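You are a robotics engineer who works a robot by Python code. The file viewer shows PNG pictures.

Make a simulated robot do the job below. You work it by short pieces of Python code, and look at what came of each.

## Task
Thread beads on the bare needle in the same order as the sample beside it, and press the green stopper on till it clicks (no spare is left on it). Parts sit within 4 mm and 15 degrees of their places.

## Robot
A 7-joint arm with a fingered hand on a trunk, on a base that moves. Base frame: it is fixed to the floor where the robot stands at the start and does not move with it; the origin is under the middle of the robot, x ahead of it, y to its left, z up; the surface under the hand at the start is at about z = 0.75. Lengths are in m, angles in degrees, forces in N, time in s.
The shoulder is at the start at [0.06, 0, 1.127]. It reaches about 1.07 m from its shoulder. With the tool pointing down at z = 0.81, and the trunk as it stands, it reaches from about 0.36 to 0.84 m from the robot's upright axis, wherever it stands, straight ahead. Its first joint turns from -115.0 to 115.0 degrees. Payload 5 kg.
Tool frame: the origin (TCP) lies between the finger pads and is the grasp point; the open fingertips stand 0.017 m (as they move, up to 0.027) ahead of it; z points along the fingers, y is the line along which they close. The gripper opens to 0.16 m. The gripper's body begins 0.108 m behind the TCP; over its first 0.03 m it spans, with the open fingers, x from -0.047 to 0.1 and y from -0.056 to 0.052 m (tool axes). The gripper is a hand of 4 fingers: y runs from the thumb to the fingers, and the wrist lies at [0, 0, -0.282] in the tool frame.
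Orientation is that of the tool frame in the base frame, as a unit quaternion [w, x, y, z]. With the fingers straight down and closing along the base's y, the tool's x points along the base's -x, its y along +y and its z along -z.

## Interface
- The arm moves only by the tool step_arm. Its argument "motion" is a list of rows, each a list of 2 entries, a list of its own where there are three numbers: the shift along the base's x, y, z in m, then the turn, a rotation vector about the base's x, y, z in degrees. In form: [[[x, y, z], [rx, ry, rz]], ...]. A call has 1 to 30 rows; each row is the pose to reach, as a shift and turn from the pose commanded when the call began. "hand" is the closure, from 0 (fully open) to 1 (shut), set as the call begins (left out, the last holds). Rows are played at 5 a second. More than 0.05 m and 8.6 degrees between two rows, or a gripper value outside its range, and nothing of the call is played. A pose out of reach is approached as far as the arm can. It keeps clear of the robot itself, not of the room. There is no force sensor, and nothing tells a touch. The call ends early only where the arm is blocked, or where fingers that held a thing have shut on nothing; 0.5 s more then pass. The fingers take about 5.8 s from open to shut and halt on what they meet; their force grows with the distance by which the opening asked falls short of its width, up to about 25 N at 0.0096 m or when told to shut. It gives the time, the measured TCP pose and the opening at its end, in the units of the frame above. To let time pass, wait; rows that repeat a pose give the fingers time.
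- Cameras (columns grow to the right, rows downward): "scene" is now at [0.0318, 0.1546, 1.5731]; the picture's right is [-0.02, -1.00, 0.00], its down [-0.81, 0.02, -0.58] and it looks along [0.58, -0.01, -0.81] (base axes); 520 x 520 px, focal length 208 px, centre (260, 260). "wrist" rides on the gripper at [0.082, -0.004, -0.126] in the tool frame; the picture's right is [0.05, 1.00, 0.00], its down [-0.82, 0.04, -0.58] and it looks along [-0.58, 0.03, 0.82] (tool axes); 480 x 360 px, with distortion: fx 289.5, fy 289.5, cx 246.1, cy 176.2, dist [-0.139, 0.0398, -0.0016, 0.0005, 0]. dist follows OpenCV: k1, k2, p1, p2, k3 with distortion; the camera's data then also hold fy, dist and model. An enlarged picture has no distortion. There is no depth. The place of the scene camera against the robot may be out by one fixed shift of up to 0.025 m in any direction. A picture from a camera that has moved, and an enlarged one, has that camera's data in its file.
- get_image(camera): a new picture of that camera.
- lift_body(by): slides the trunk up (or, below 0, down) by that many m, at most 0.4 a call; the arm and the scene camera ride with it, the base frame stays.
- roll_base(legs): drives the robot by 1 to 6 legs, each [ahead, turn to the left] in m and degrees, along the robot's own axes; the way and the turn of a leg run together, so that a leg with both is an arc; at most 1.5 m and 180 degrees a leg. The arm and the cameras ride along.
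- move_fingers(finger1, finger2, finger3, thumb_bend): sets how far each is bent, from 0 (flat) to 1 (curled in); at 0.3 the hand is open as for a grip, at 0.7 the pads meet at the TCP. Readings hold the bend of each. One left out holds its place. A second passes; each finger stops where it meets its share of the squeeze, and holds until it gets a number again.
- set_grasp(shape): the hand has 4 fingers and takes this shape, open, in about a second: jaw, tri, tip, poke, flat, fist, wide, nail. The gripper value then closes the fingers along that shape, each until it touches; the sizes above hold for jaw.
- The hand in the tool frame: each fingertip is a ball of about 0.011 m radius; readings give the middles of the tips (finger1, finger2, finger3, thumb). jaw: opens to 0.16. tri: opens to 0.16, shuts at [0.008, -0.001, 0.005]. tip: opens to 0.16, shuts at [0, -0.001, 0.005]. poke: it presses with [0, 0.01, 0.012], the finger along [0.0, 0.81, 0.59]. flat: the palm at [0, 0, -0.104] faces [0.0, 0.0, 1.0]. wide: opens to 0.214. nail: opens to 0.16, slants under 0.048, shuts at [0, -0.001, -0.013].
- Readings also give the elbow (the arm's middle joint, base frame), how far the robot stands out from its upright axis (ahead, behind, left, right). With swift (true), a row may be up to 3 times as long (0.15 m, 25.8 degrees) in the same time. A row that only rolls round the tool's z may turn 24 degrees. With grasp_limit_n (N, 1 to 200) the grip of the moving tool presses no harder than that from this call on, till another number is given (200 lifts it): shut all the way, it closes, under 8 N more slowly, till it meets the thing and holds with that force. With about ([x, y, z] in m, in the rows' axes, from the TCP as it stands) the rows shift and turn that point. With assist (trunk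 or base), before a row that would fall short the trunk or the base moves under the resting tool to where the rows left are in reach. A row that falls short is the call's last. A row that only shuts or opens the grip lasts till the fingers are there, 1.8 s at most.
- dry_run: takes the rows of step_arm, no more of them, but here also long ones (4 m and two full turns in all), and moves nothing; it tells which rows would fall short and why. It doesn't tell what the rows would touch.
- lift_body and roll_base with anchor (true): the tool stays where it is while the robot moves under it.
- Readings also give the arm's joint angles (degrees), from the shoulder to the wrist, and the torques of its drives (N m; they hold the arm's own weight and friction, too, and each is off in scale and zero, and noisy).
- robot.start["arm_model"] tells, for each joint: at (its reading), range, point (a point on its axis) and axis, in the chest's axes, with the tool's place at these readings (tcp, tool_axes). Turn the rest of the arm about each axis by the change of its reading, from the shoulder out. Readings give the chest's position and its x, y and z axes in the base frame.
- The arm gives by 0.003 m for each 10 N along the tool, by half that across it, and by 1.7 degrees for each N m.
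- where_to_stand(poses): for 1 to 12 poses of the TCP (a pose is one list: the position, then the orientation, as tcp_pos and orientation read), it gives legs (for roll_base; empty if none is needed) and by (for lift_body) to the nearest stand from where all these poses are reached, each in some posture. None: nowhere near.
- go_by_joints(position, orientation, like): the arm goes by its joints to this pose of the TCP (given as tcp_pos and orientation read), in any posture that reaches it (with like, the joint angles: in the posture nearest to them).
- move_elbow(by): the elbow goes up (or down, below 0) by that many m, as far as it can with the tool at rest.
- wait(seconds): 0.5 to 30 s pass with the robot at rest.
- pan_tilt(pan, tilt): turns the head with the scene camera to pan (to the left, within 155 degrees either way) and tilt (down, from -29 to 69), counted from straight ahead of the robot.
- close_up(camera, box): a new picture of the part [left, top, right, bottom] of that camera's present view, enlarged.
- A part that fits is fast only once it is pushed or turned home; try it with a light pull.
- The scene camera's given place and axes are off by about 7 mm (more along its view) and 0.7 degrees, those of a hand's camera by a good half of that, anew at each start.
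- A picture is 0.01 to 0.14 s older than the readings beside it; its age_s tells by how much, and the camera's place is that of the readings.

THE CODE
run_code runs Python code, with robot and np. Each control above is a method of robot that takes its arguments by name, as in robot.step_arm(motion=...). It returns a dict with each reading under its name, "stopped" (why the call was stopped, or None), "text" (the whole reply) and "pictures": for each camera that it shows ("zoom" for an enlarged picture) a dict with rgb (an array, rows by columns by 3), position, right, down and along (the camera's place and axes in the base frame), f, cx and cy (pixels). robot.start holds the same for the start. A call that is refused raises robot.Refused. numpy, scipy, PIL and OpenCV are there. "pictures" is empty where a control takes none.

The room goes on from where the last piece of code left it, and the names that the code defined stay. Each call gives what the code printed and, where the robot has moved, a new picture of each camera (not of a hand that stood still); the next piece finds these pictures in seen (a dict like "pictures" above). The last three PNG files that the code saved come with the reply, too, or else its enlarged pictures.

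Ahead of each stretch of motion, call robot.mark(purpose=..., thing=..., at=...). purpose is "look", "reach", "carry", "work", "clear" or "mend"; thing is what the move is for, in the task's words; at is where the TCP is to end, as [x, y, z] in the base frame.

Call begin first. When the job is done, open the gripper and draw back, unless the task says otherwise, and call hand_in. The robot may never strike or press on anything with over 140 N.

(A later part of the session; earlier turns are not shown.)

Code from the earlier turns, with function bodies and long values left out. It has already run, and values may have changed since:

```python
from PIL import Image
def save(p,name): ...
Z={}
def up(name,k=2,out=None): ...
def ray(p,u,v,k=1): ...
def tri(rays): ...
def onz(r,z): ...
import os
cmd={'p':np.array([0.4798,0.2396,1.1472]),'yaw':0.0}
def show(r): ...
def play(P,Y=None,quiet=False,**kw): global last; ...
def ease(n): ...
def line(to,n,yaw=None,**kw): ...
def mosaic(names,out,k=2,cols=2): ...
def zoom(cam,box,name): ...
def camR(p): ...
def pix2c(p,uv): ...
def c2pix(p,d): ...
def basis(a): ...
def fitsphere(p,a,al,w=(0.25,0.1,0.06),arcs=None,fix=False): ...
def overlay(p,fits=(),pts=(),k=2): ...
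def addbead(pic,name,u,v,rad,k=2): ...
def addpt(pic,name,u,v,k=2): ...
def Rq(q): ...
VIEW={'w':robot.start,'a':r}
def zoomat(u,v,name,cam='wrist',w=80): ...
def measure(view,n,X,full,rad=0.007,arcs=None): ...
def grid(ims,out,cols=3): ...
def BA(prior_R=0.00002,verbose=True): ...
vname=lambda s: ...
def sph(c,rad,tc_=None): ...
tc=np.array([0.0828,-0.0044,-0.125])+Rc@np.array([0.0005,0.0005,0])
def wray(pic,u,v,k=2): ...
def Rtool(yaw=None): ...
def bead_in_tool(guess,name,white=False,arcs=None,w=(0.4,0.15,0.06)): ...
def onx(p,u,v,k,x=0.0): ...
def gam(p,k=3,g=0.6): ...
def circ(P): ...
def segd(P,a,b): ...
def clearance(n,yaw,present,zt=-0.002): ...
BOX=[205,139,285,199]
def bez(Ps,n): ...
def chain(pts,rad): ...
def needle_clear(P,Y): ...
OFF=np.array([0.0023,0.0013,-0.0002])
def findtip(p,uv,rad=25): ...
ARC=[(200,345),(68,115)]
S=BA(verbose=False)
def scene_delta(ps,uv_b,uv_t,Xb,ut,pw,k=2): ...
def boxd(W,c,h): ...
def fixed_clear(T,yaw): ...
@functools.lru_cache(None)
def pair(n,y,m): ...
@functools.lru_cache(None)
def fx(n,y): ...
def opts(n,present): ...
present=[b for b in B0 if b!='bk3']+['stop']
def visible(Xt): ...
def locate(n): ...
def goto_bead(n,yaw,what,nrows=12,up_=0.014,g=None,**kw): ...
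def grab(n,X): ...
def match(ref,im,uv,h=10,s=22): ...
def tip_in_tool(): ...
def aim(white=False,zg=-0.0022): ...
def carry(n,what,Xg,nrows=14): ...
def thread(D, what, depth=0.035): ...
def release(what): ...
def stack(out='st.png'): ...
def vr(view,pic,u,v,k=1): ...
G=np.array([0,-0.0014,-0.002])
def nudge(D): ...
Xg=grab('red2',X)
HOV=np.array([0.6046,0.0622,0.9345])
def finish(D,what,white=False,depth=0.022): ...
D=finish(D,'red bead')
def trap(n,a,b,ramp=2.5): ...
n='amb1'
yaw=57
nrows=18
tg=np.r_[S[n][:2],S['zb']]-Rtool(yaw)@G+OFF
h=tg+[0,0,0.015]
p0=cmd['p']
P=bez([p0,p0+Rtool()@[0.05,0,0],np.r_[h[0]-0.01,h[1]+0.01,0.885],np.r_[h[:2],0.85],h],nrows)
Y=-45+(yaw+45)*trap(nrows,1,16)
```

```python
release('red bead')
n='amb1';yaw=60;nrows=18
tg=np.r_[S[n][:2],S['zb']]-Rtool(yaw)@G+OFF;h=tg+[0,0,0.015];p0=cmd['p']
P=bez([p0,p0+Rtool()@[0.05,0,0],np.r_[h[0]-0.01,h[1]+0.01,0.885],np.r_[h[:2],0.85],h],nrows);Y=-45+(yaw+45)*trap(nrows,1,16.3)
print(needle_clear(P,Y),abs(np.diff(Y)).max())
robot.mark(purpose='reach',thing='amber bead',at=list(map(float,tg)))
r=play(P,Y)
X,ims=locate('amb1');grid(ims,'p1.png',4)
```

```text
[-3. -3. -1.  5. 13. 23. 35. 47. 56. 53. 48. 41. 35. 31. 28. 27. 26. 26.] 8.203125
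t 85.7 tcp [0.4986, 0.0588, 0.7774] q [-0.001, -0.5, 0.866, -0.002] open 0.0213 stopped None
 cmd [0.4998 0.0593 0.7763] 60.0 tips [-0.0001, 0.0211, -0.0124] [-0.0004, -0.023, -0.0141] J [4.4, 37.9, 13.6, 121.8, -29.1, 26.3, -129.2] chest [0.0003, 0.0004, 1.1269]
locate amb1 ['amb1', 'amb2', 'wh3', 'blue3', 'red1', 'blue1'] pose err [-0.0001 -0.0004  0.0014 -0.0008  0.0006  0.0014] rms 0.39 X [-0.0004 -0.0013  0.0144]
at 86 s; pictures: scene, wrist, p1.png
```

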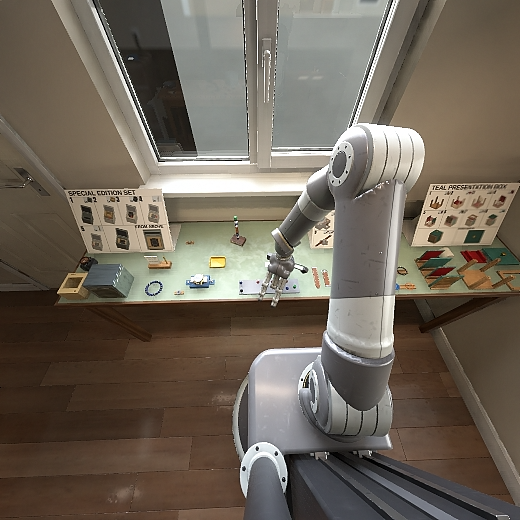

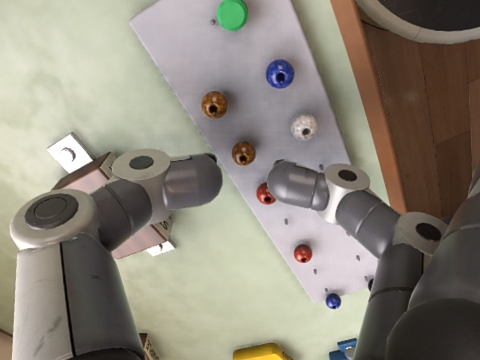

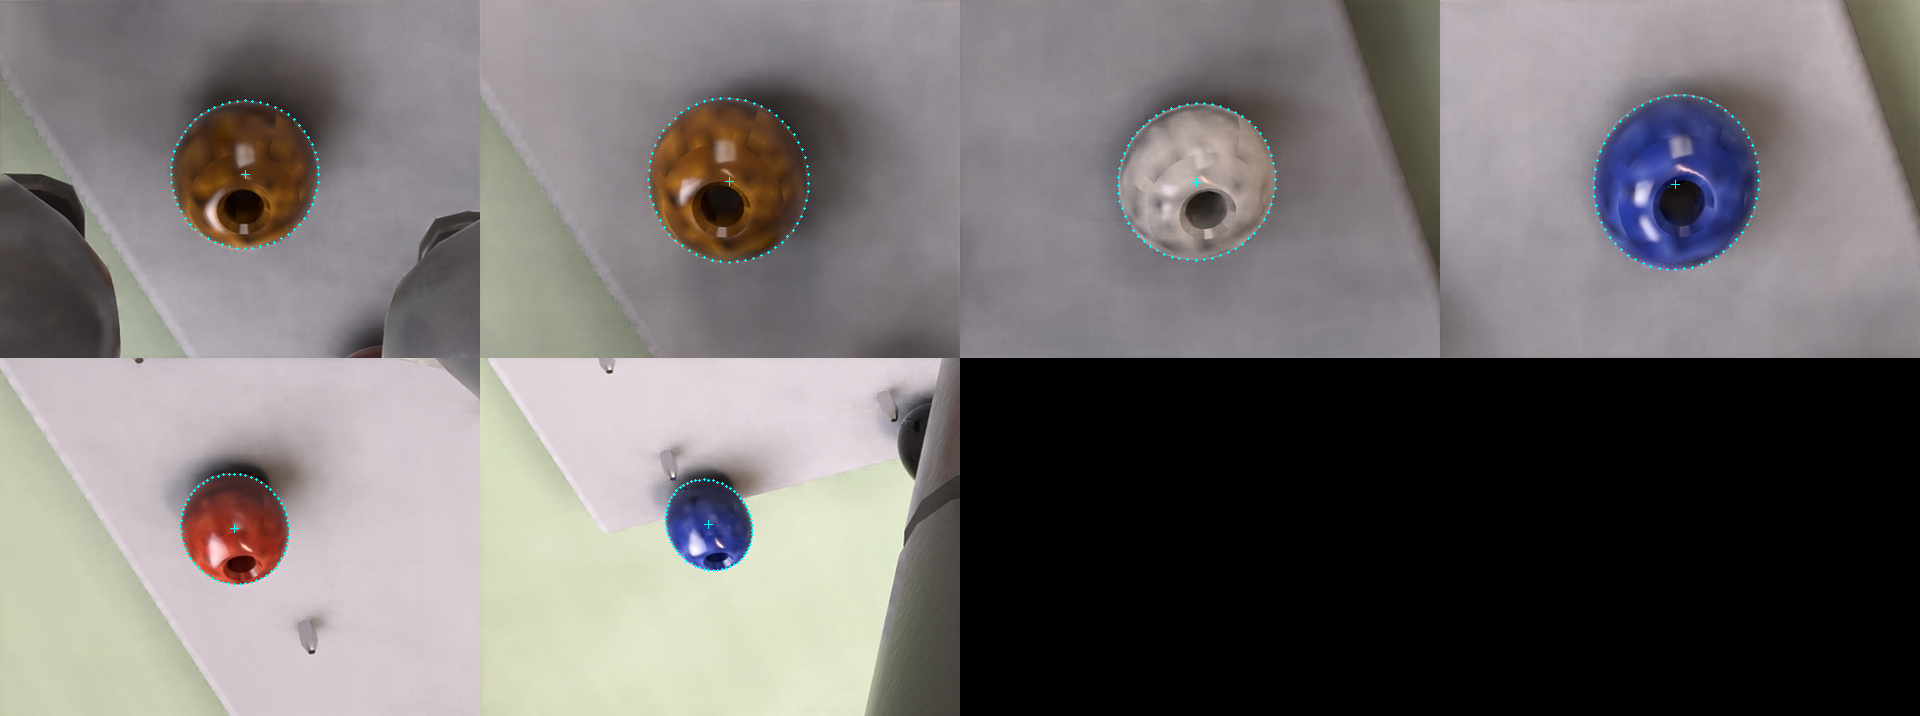

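```python
VIEW['h']=r
for m in ['amb1','amb2','wh3','blue3','red1']: measure('h',m,S[m],seen['wrist'])
zoomat(230,20,'h_stop');Image.fromarray(gam(Z['h_stop'],2,0.8)).save('p2.png')
def grab(n,X,gain=0.7):
    r=line(cmd['p']+Rtool()@((X-G)*[gain,gain,1]),3,quiet=True)
    X2,ims=locate(n); i1=gam(zoom('wrist',BOX,'g0'),2,0.7)
    e=abs(X2-G)
    if e[0]>0.0012 or e[1]>0.0015 or e[2]>0.0012 or r['stopped']:
        print('not closing',X2); grid([i1],'o.png'); return None
    r=play([cmd['p']],hand=1.0,grasp_limit_n=5); print(r['fingertips'])
    i2=gam(zoom('wrist',BOX,'g1'),2,0.7); grid([i1,i2],'o.png'); return X2
Xg=grab('amb1',X-[0,0,0.0003])
```

```text
h_amb1 0.86 [0.499  0.0584 0.7621]
h_amb2 0.82 [0.4989 0.0261 0.7621]
h_wh3 0.97 [0.4627 0.0577 0.7639]
h_blue3 0.86 [0.463  0.027  0.7614]
h_red1 0.8 [0.4996 0.1562 0.7614]
locate amb1 ['amb1', 'amb2', 'wh3', 'blue3', 'red1', 'blue1'] pose err [ 0.0009 -0.0008 -0.0003 -0.0009  0.0001  0.0009] rms 0.4 X [ 0.0001 -0.0003 -0.0034]
not closing [ 0.0001 -0.0003 -0.0034]
at 87 s; pictures: scene, wrist, p2.png, o.png
```

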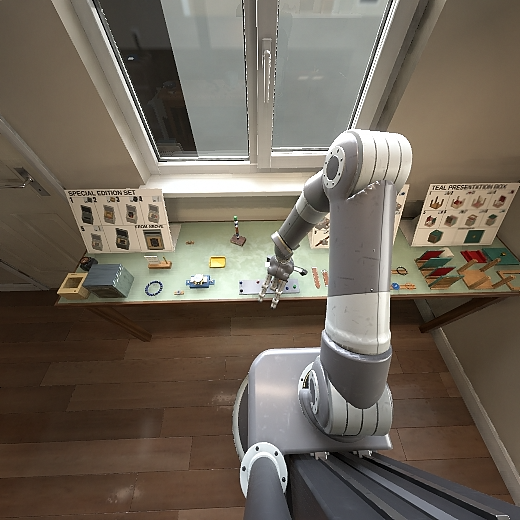

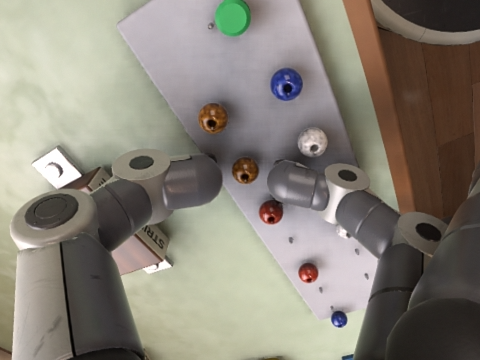

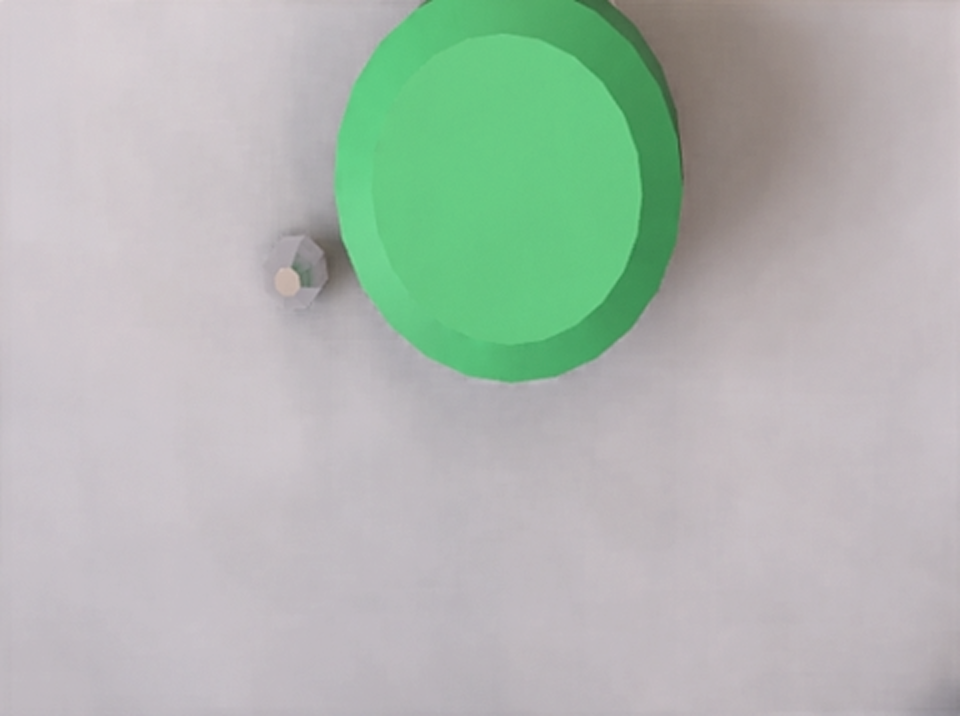

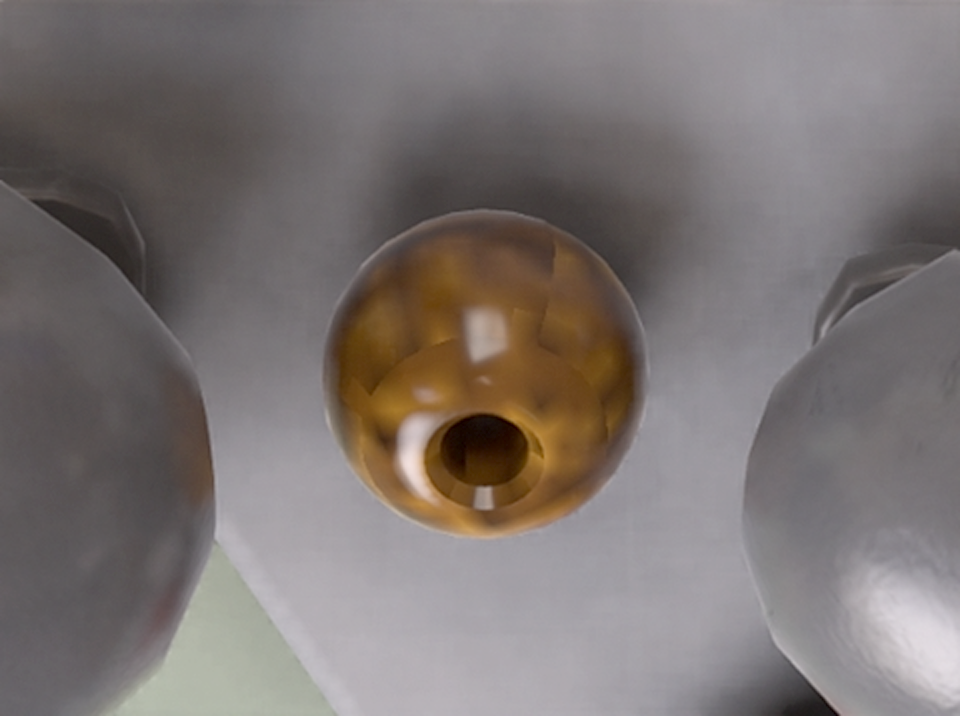

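```python
r=play([cmd['p']+Rtool()@[0,0.0007,-0.0012]],hand=1.0,grasp_limit_n=5); print(r['fingertips'])
Image.fromarray(gam(zoom('wrist',BOX,'g1'),2,0.7)).save('o.png')
Xb,fb,p=bead_in_tool([0,-0.0012,-0.0022],'tmp',arcs=ARC,w=(0.22,0.08,0.04))
```

```text
t 87.4 tcp [0.4998, 0.0604, 0.7617] q [-0.001, -0.5, 0.866, -0.002] open 0.0109 stopped None
 cmd [0.4993 0.06   0.7614] 60.0 tips [-0.0002, 0.0147, -0.0121] [-0.0001, -0.0184, -0.0144] J [3.2, 40.0, 12.5, 121.3, -29.6, 24.2, -127.6] chest [0.0004, 0.0003, 1.1269]
[[0.0295, 0.1245, -0.016], [-0.0002, 0.0147, -0.0121], [-0.0298, 0.1238, -0.0153], [-0.0001, -0.0184, -0.0144]]
tmp inl 0.83 bead in tool [ 0.0009 -0.0017 -0.0022] cam [ 0.461  -0.0125  0.8881]
at 87 s; pictures: scene, wrist, o.png
```

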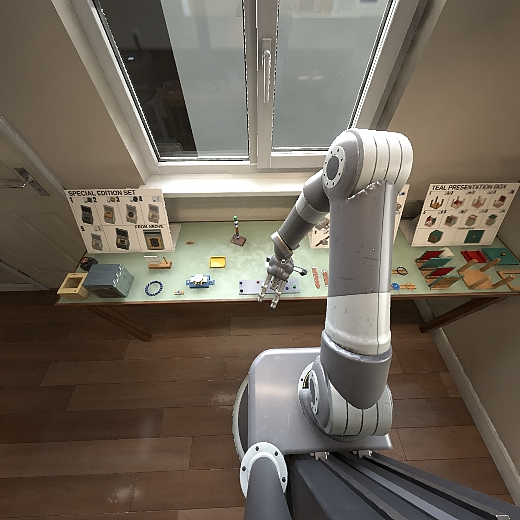

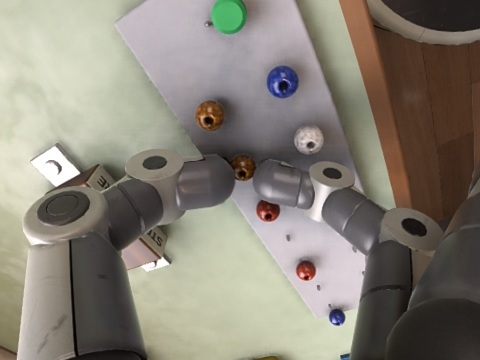

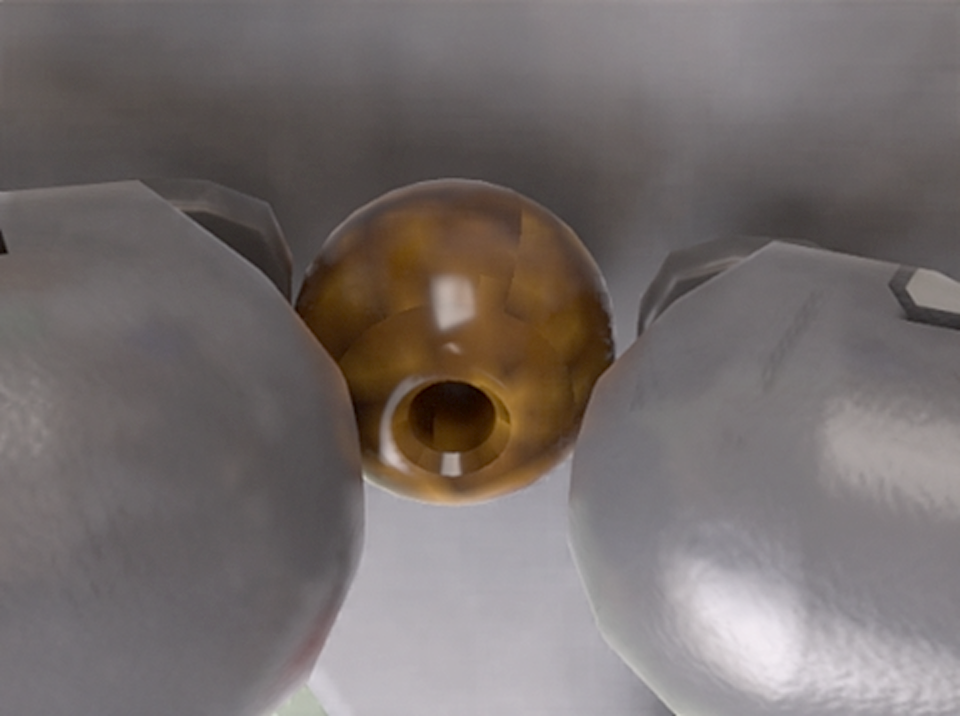

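```python
r=robot.wait(seconds=0.7);show(r)
Image.fromarray(gam(zoom('wrist',BOX,'g1'),2,0.7)).save('p1.png')
Xb,fb,p=bead_in_tool([0,-0.0012,-0.0022],'tmp',arcs=ARC,w=(0.22,0.08,0.04))
def carry(n,what,Xg,nrows=14):
    p0=cmd['p'];hov=HOV-Rtool(-45)@[Xg[0]+0.0002,0,0]
    u=(hov-p0)*[1,1,0];u/=np.linalg.norm(u)
    P=bez([p0,p0+[0,0,0.13],np.r_[(p0+0.02*u)[:2],0.975],hov-0.015*u+[0,0,0.028],hov],nrows)
    Y=cmd['yaw']+(-45-cmd['yaw'])*trap(nrows,2.5,nrows-0.5)
    cl=needle_clear(P,Y);print('needle clearance',cl,abs(np.diff(Y)).max());assert cl.min()>10
    robot.mark(purpose='carry',thing=what,at=list(map(float,hov)))
    r=play(P,Y);present.remove(n);return r
HOV=np.array([0.6040,0.0617,0.9345])
if r['opening']<0.0068 and abs(Xb[0])<0.0016:
    Xg=np.array([0.0009,-0.0017,-0.0022])
    r=carry('amb1','amber bead',Xg,nrows=18);D=aim(False,Xg[2])
```

```text
t 88.2 tcp [0.4999, 0.0603, 0.7617] q [0.0, -0.5, 0.866, -0.002] open 0.0052 stopped None
 cmd [0.4993 0.06   0.7614] 60.0 tips [-0.0001, 0.011, -0.0113] [0.0004, -0.0163, -0.0138] J [3.3, 40.0, 12.5, 121.3, -29.6, 24.2, -127.6] chest [0.0003, 0.0003, 1.1269]
tmp inl 0.85 bead in tool [ 0.001  -0.002  -0.0023] cam [ 0.4611 -0.0126  0.888 ]
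needle clearance [26. 26. 26. 27. 30. 36. 44. 54. 66. 64. 60. 53. 45. 37. 30. 24. 18. 16.] 8.40000000000002
t 92.1 tcp [0.6061, 0.061, 0.9347] q [-0.001, 0.381, 0.925, 0.0] open 0.0051 stopped None
 cmd [0.6048 0.0609 0.9345] -45.0 tips [-0.0001, 0.011, -0.0113] [0.0004, -0.0163, -0.0138] J [-9.3, 29.7, -3.8, 101.1, -12.9, 57.7, -56.2] chest [0.0005, 0.0003, 1.1271]
feat 8 rms 0.29 rot [0.0009 0.0053 0.0037] tip in tool [ 0.0018 -0.0023  0.0159]
tmp inl 1.0 bead in tool [ 0.001  -0.002  -0.0024] cam [0.5431 0.1154 1.0601]
bead [ 0.001  -0.002  -0.0025] delta [-0.0008  0.0003 -0.0184]
at 92 s; pictures: scene, wrist, p1.png, o.png
```

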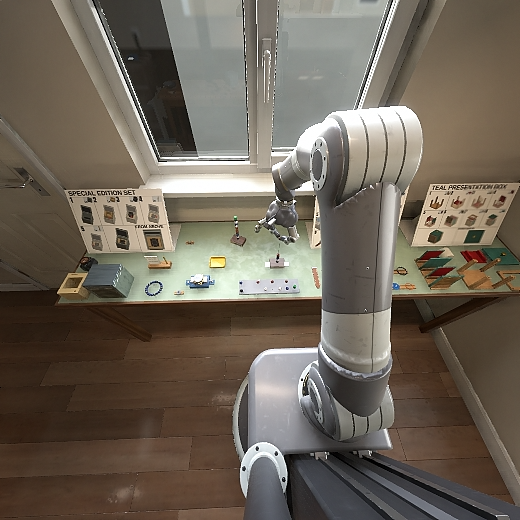

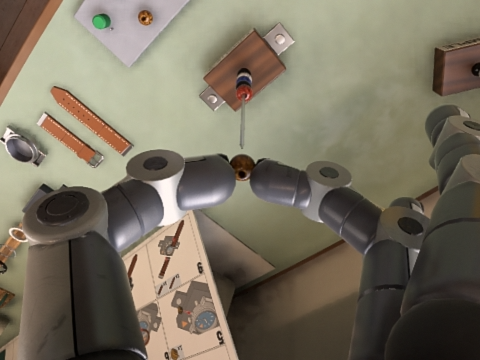

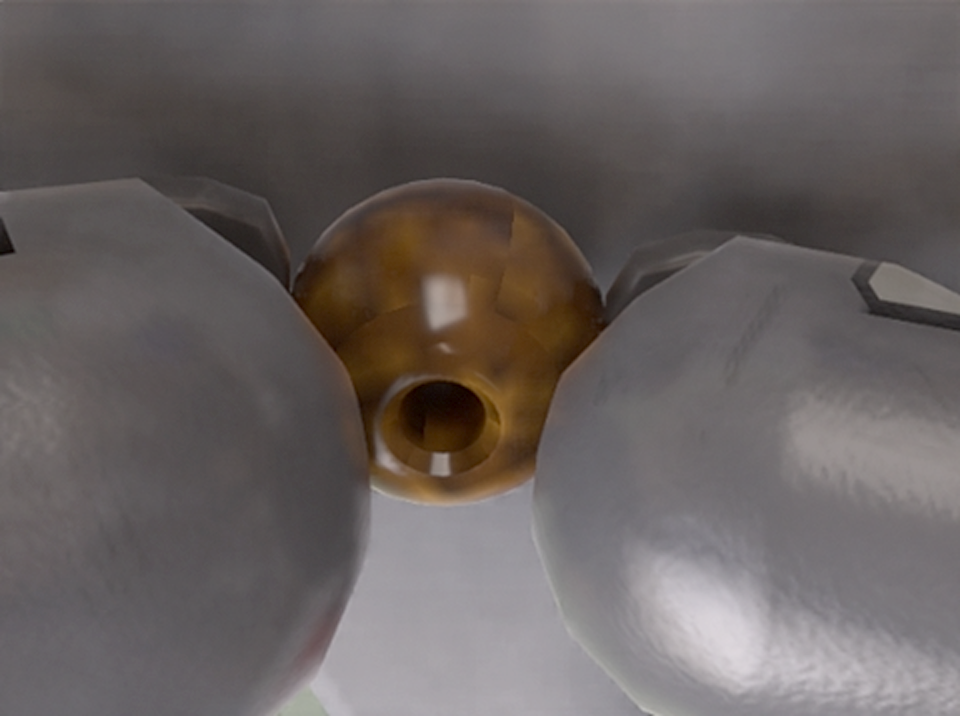

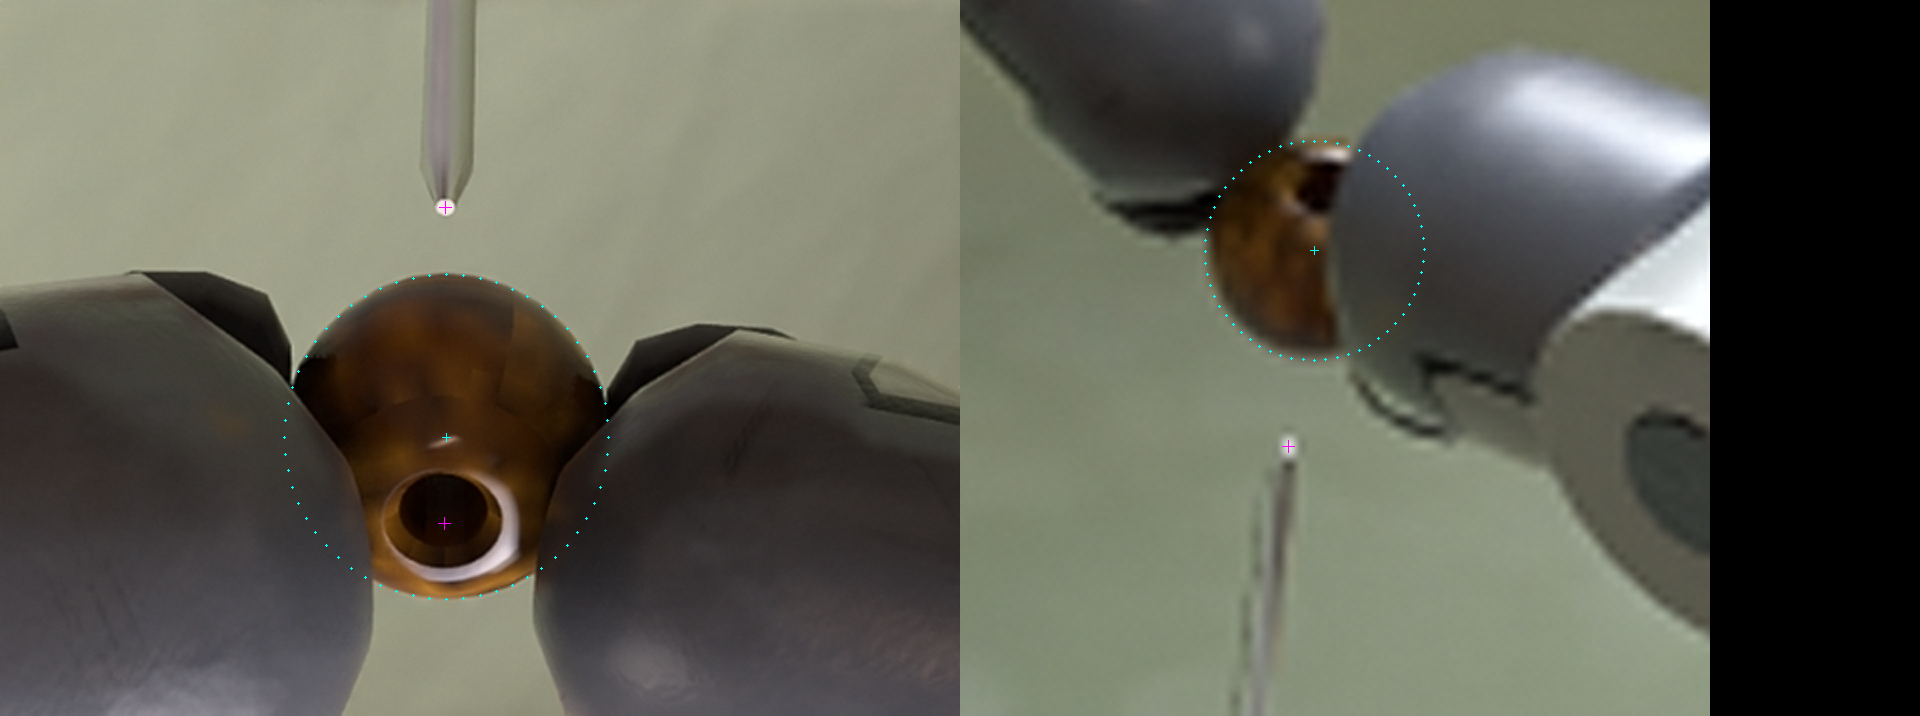

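```python
D=finish(D,'amber bead')
def showopts(n,pr): print(n,' '.join('%d:%.1f/%.1f/%.0f|%d/%d/%d/%d'%(o[1],*o[2],*o[3]) for o in sorted(opts(n,pr),key=lambda o:o[1]) if -100<o[1]<5 and o[1]%4==1))
showopts('red1',present);showopts('red3',present)
pr=[p for p in present if p!='red3'];showopts('wh1',pr);showopts('wh3',pr)
pr=[p for p in pr if p!='wh3'];showopts('blue3',pr);showopts('blue1',pr)
```

```text
t 94.0 tcp [0.6053, 0.0612, 0.8942] q [-0.001, 0.38, 0.925, 0.0] open 0.0051 stopped None
 cmd [0.6041 0.0614 0.8941] -45.0 tips [-0.0001, 0.011, -0.0113] [0.0004, -0.0163, -0.0138] J [-9.0, 33.3, -3.3, 102.3, -11.1, 52.1, -54.7] chest [0.0002, 0.0003, 1.1271]
[1.86, -24.36, -0.22, -9.64, 0.3, 0.01, 0.36]
red1 -87:13.8/10.9/76|49/20/-2/59 -83:11.6/8.4/72|56/27/4/56 -79:9.4/5.9/68|56/34/11/54 -75:7.2/3.1/63|52/40/18/51 -71:5.2/0.7/59|48/47/26/48 -27:4.7/0.3/8|38/78/83/5 -23:6.8/2.6/5|41/77/83/6 -19:9.0/5.4/3|44/75/82/7 -15:8.9/4.4/3|47/73/81/7 -11:7.1/4.4/5|51/70/80/7 -7:5.9/4.9/8|55/67/79/6 -3:5.1/5.2/9|57/64/77/4 1:5.0/5.2/4|57/61/75/2
red3 
wh1 -83:13.3/10.8/32|29/-3/2/25 -79:11.1/8.2/30|37/5/1/22 -75:8.9/5.6/30|46/11/2/19 -71:6.8/3.3/29|54/18/5/16 -67:4.8/1.2/29|61/26/11/13 -63:3.1/0.7/29|68/32/18/8 -59:1.6/0.7/27|66/38/24/3
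wh3 
blue3 
blue1 -59:2.7/0.2/99|93/136/120/63 -55:4.5/1.9/98|93/136/126/62 -51:6.2/4.0/96|94/136/129/62 -47:8.0/6.3/95|95/136/128/62 -43:9.8/8.5/93|97/133/127/62 -39:11.3/10.7/92|99/130/126/62 -35:12.9/12.9/90|102/126/124/63 -31:14.4/15.0/88|105/122/121/63 -27:16.0/17.1/86|108/118/118/64 -23:17.3/18.0/84|112/113/115/65 -19:18.4/15.9/81|116/108/111/65 -15:17.3/14.4/79|118/104/108/66 -11:15.2/14.0/77|118/99/104/67 -7:13.6/14.6/74|118/94/99/68 -3:12.6/15.0/72|118/90/95/69 1:12.2/15.2/70|117/86/91/69
at 94 s; pictures: scene, wrist, o.png
```

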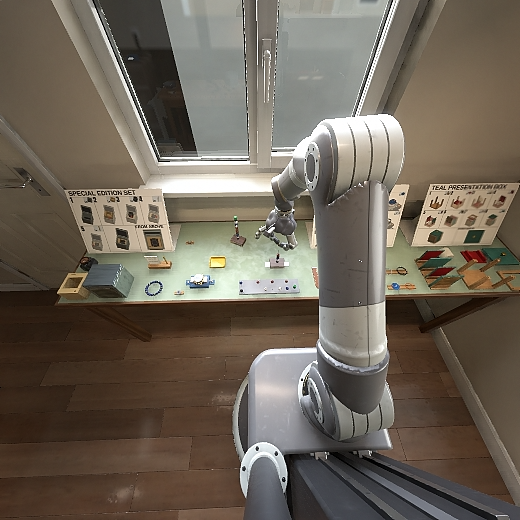

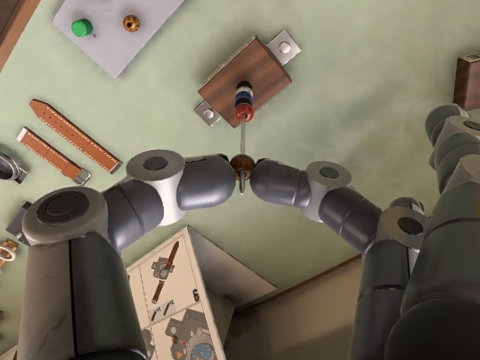

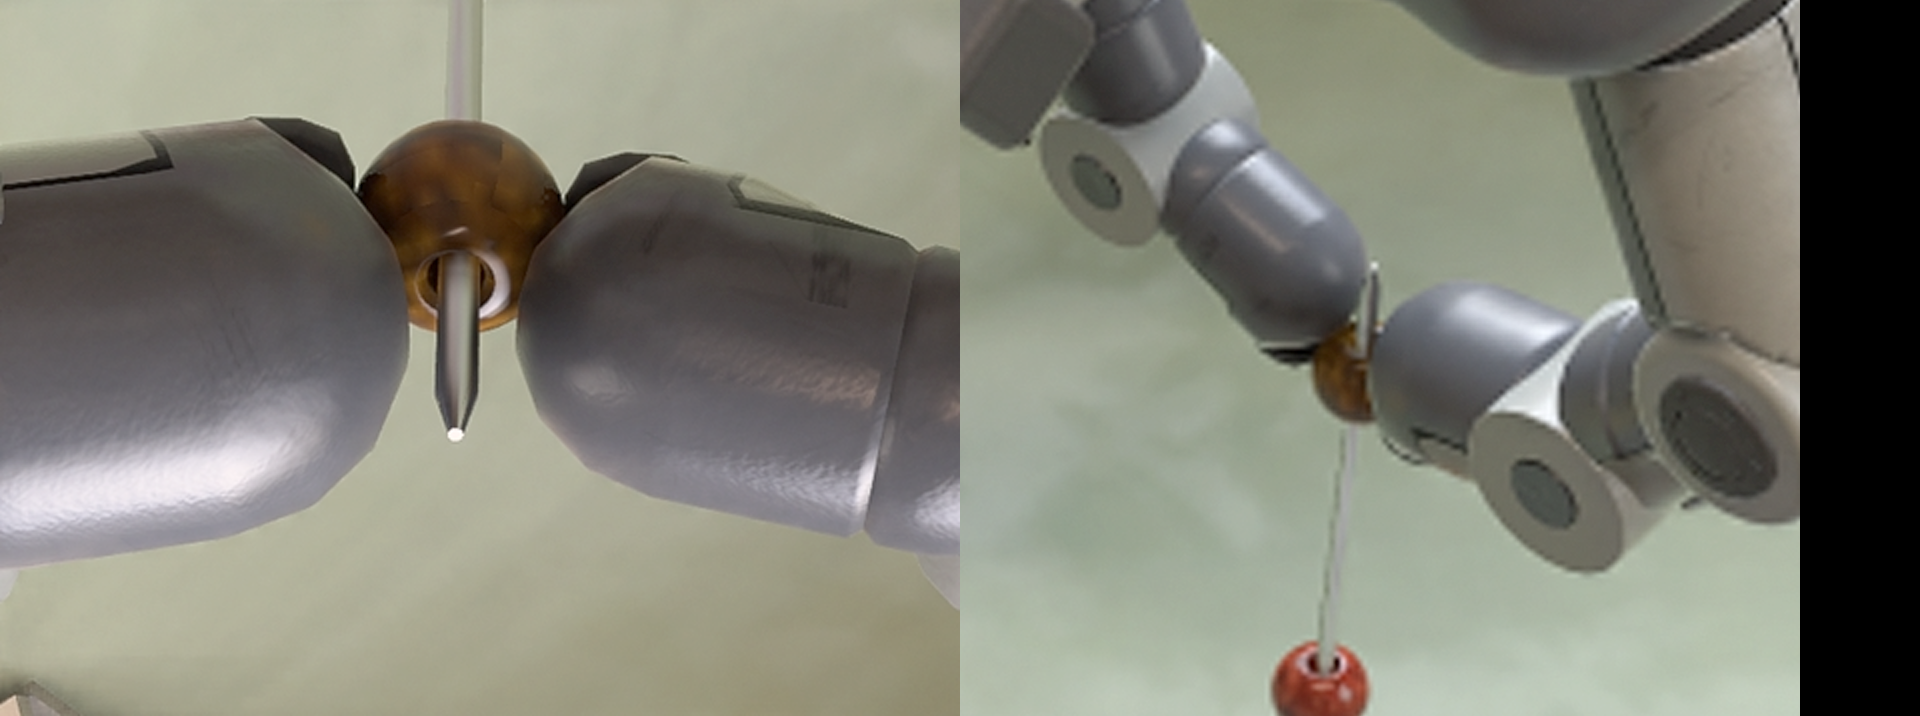

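```python
pr=[p for p in present if p not in('red1','wh1','blue1')]
for y in list(range(-56,-10,3))+list(range(-130,-95,5))+list(range(20,80,10)): print(y,np.round(np.min([pair('wh3',y,m) for m in pr if m!='wh3'],0),1),np.round(fx('wh3',y)),'  red3',np.round(np.min([pair('red3',y,m) for m in present if m!='red3'],0),1),np.round(fx('red3',y)))
```

```text
-56 [ 0.7  0.7 31.1] [ 26. -12.   6.  -1.]   red3 [-1.1 -1.1 39.4] [24.  8. -8. 32.]
-53 [ 0.1  0.7 32.1] [32. -5.  7. -5.]   red3 [-1.7 -1.1 36.5] [24. 13. -5. 28.]
-50 [-0.1  0.7 33.3] [37.  1.  9. -9.]   red3 [-1.9 -1.1 33.7] [24. 18. -1. 24.]
-47 [-0.1  0.7 33.2] [ 43.   7.  11. -10.]   red3 [-1.9 -1.1 31. ] [23. 22.  4. 21.]
-44 [ 0.2  0.7 32. ] [ 48.  12.  14. -10.]   red3 [-1.6 -1.1 28.5] [19. 27.  9. 16.]
-41 [ 0.8  0.7 31. ] [ 53.  17.  18. -10.]   red3 [-1.  -1.1 26.1] [16. 30. 13. 11.]
-38 [ 1.7  0.7 30.2] [ 56.  22.  22. -10.]   red3 [-0.1 -1.1 23.7] [13. 34. 18.  6.]
-35 [ 2.2  0.7 29.5] [ 55.  27.  27. -10.]   red3 [ 1.  -1.1 21.3] [10. 37. 23.  1.]
-32 [ 1.1  0.7 29.2] [ 52.  33.  32. -10.]   red3 [ 2.3 -1.1 19.2] [ 8. 41. 28. -4.]
-29 [ 0.1  1.9 29. ] [ 49.  37.  38. -10.]   red3 [ 3.7 -0.2 17.4] [ 6. 45. 32. -8.]
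-26 [-0.8  1.1 29.1] [ 46.  42.  43. -10.]   red3 [ 5.2  0.9 15. ] [  4.  48.  36. -10.]
-23 [-1.8  0.7 29.5] [ 43.  47.  48. -10.]   red3 [6.8 2.6 9.1] [  3.  52.  41. -10.]
-20 [-2.7  0.4 26.9] [ 41.  52.  54. -10.]   red3 [8.4 4.7 3.8] [  2.  56.  45. -10.]
-17 [-3.5  0.1 24. ] [ 39.  57.  59. -10.]   red3 [ 9.9  4.9 -0.4] [  1.  58.  50. -10.]
-14 [-4.4 -0.1 22.3] [ 37.  62.  64. -10.]   red3 [ 8.3  4.2 -2.7] [  2.  60.  54. -10.]
-11 [-5.1 -0.2 21.9] [ 35.  67.  70. -10.]   red3 [ 7.1  4.4 -2.3] [  2.  61.  59. -10.]
-130 [-0.1  0.7 24.6] [40.  4.  9. -9.]   red3 [-1.9 -1.1 34.1] [ -7. -22.  -8.  24.]
-125 [ 0.6  0.7 29.1] [31. -6.  6. -3.]   red3 [-1.2 -1.1 38.8] [-16. -22.  -8.  30.]
-120 [ 2.1  0.7 29.8] [ 21. -15.   4.   4.]   red3 [ 0.3 -1.1 43.7] [-15. -22.  -8.  36.]
-115 [ 4.2  0.7 29.1] [ 10. -15.   2.  10.]   red3 [ 2.4 -1.1 48.8] [ -6. -22.  -8.  42.]
-110 [ 6.6  2.9 29. ] [ -1. -15.   2.  15.]   red3 [ 4.9  0.4 53.9] [  4. -22.  -8.  47.]
-105 [ 9.1  5.9 29.6] [ -9. -15.   1.  19.]   red3 [ 7.5  3.4 59. ] [  7. -22.  -8.  51.]
-100 [11.9  9.2 30.8] [ -9. -15.   2.  22.]   red3 [10.2  6.8 64.1] [ -2. -22.  -8.  54.]
20 [-3.   0.3 23.6] [ 40.  81.  94. -10.]   red3 [9.9 6.4 2.1] [ 24.  43.  61. -10.]
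30 [ 0.1 -0.8 36.5] [48. 70. 83. -7.]   red3 [ 4.8  1.1 -1.3] [ 24.  34.  53. -10.]
40 [-0.9 -1.1 55.8] [56. 59. 74.  9.]   red3 [1.  0.7 9.7] [ 24.  26.  45. -10.]
50 [-1.9 -1.1 74.4] [56. 49. 66. 24.]   red3 [-0.1  0.7 28.8] [24. 20. 39. -9.]
60 [ 0.3 -1.1 80.6] [56. 41. 60. 36.]   red3 [ 2.1  0.7 29.8] [15. 16. 35.  4.]
70 [ 4.9  0.4 76.2] [50. 37. 56. 47.]   red3 [ 6.6  2.9 29. ] [ 9. 13. 32. 15.]
at 94 s; pictures: none, as the robot has not moved
```

```python
release('amber bead')
r=goto_bead('red1',-76,'red bead')
X,ims=locate('red1');grid(ims,'p1.png',4)
```

```text
needle clearance [-4. -2.  8. 25. 47. 61. 64. 66. 64. 63. 61. 60.] dyaw 5.426419702829229
t 98.2 tcp [0.5033, 0.1557, 0.7759] q [0.003, 0.615, 0.788, -0.001] open 0.02 stopped None
 cmd [0.5027 0.1551 0.7753] -76.0 tips [-0.0007, 0.0206, -0.0109] [-0.0004, -0.0227, -0.0128] J [-25.8, 39.5, -7.2, 117.1, 3.7, 27.8, -10.8] chest [0.0003, 0.0002, 1.1271]
locate red1 ['red1', 'red3', 'wh3', 'amb2', 'blue3'] pose err [ 0.0009  0.0013 -0.     -0.0053 -0.0008  0.0048] rms 0.52 X [-0.001  -0.0026  0.012 ]
at 98 s; pictures: scene, wrist, p1.png
```

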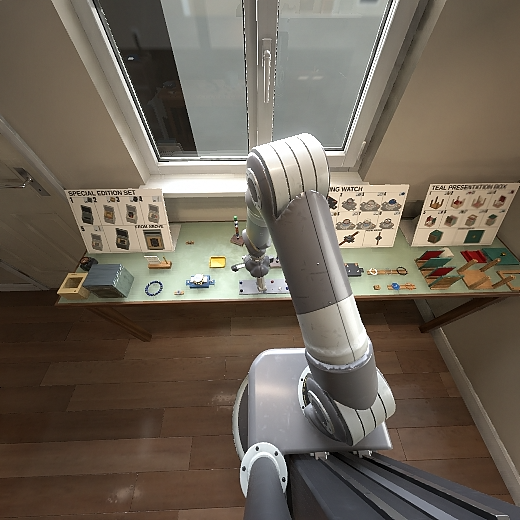

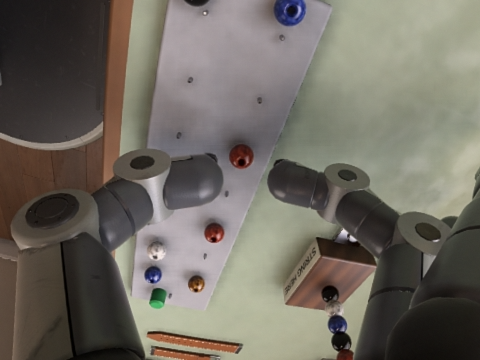

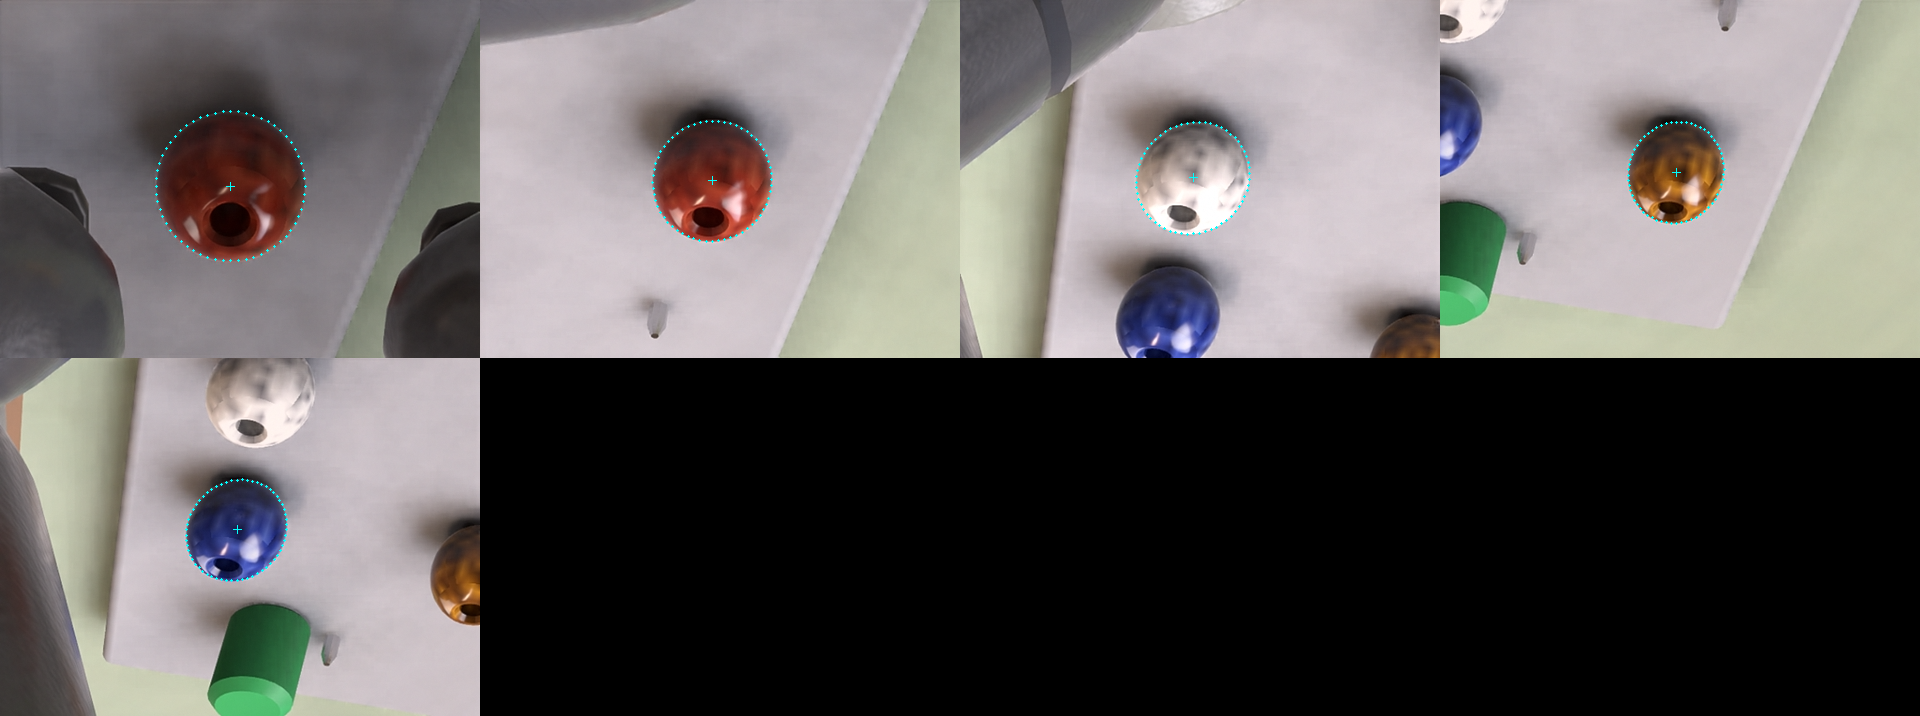

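```python
def take(n,what,X,white=False,nrows=14):
    global Xg
    Xg=grab(n,X)
    if Xg is None: return None
    os.replace('o.png','p1.png')
    Xb,fb,p=bead_in_tool(Xg,'tmp',white=white,arcs=ARC,w=(0.22,0.08,0.04));d=Xb-tc;Xb=tc+d*(Xg[2]-tc[2])/d[2];print('held',Xb)
    if not(0.0035<last['opening']<0.0068 and abs(Xb[0])<0.0016): print('check grip');return None
    carry(n,what,Xb,nrows);return aim(white,Xg[2])
D=take('red1','red bead',X)
```

```text
locate red1 ['red1', 'red3', 'wh3', 'amb2', 'blue3'] pose err [ 0.0012  0.0016  0.0005 -0.004  -0.0004  0.0059] rms 0.6 X [-0.0006 -0.0021 -0.0014]
t 100.7 tcp [0.503, 0.1552, 0.7628] q [0.002, 0.615, 0.789, -0.001] open 0.0043 stopped None
 cmd [0.5021 0.1542 0.7613] -76.0 tips [0.0004, 0.0116, -0.0109] [-0.0001, -0.017, -0.0125] J [-25.2, 41.2, -6.7, 116.8, 4.4, 26.1, -10.7] chest [0.0003, 0.0004, 1.1271]
[[0.0303, 0.1139, -0.0061], [0.0004, 0.0116, -0.0109], [-0.0296, 0.1135, -0.006], [-0.0001, -0.017, -0.0125]]
tmp inl 0.87 bead in tool [-0.0003 -0.0018 -0.0017] cam [0.4774 0.2332 0.887 ]
held [-0.0004 -0.0018 -0.0014]
needle clearance [57. 58. 62. 65. 71. 74. 75. 78. 71. 55. 40. 28. 19. 16.] 3.64705882352942
t 104.0 tcp [0.6055, 0.0607, 0.9347] q [0.002, 0.384, 0.923, 0.0] open 0.0042 stopped None
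 cmd [0.6038 0.0619 0.9345] -45.0 tips [0.0004, 0.0116, -0.0109] [-0.0001, -0.017, -0.0125] J [-11.3, 29.6, -6.2, 101.5, -11.3, 57.1, -56.7] chest [0.0005, 0.0003, 1.1274]
feat 8 rms 0.22 rot [-0.0002 -0.0011 -0.0021] tip in tool [ 0.0017 -0.0023  0.0157]
tmp inl 0.96 bead in tool [-0.0002 -0.0018 -0.0019] cam [0.5434 0.1153 1.0599]
bead [-0.0003 -0.0018 -0.0018] delta [-0.0017  0.001  -0.0176]
at 104 s; pictures: scene, wrist, p1.png, o.png
```

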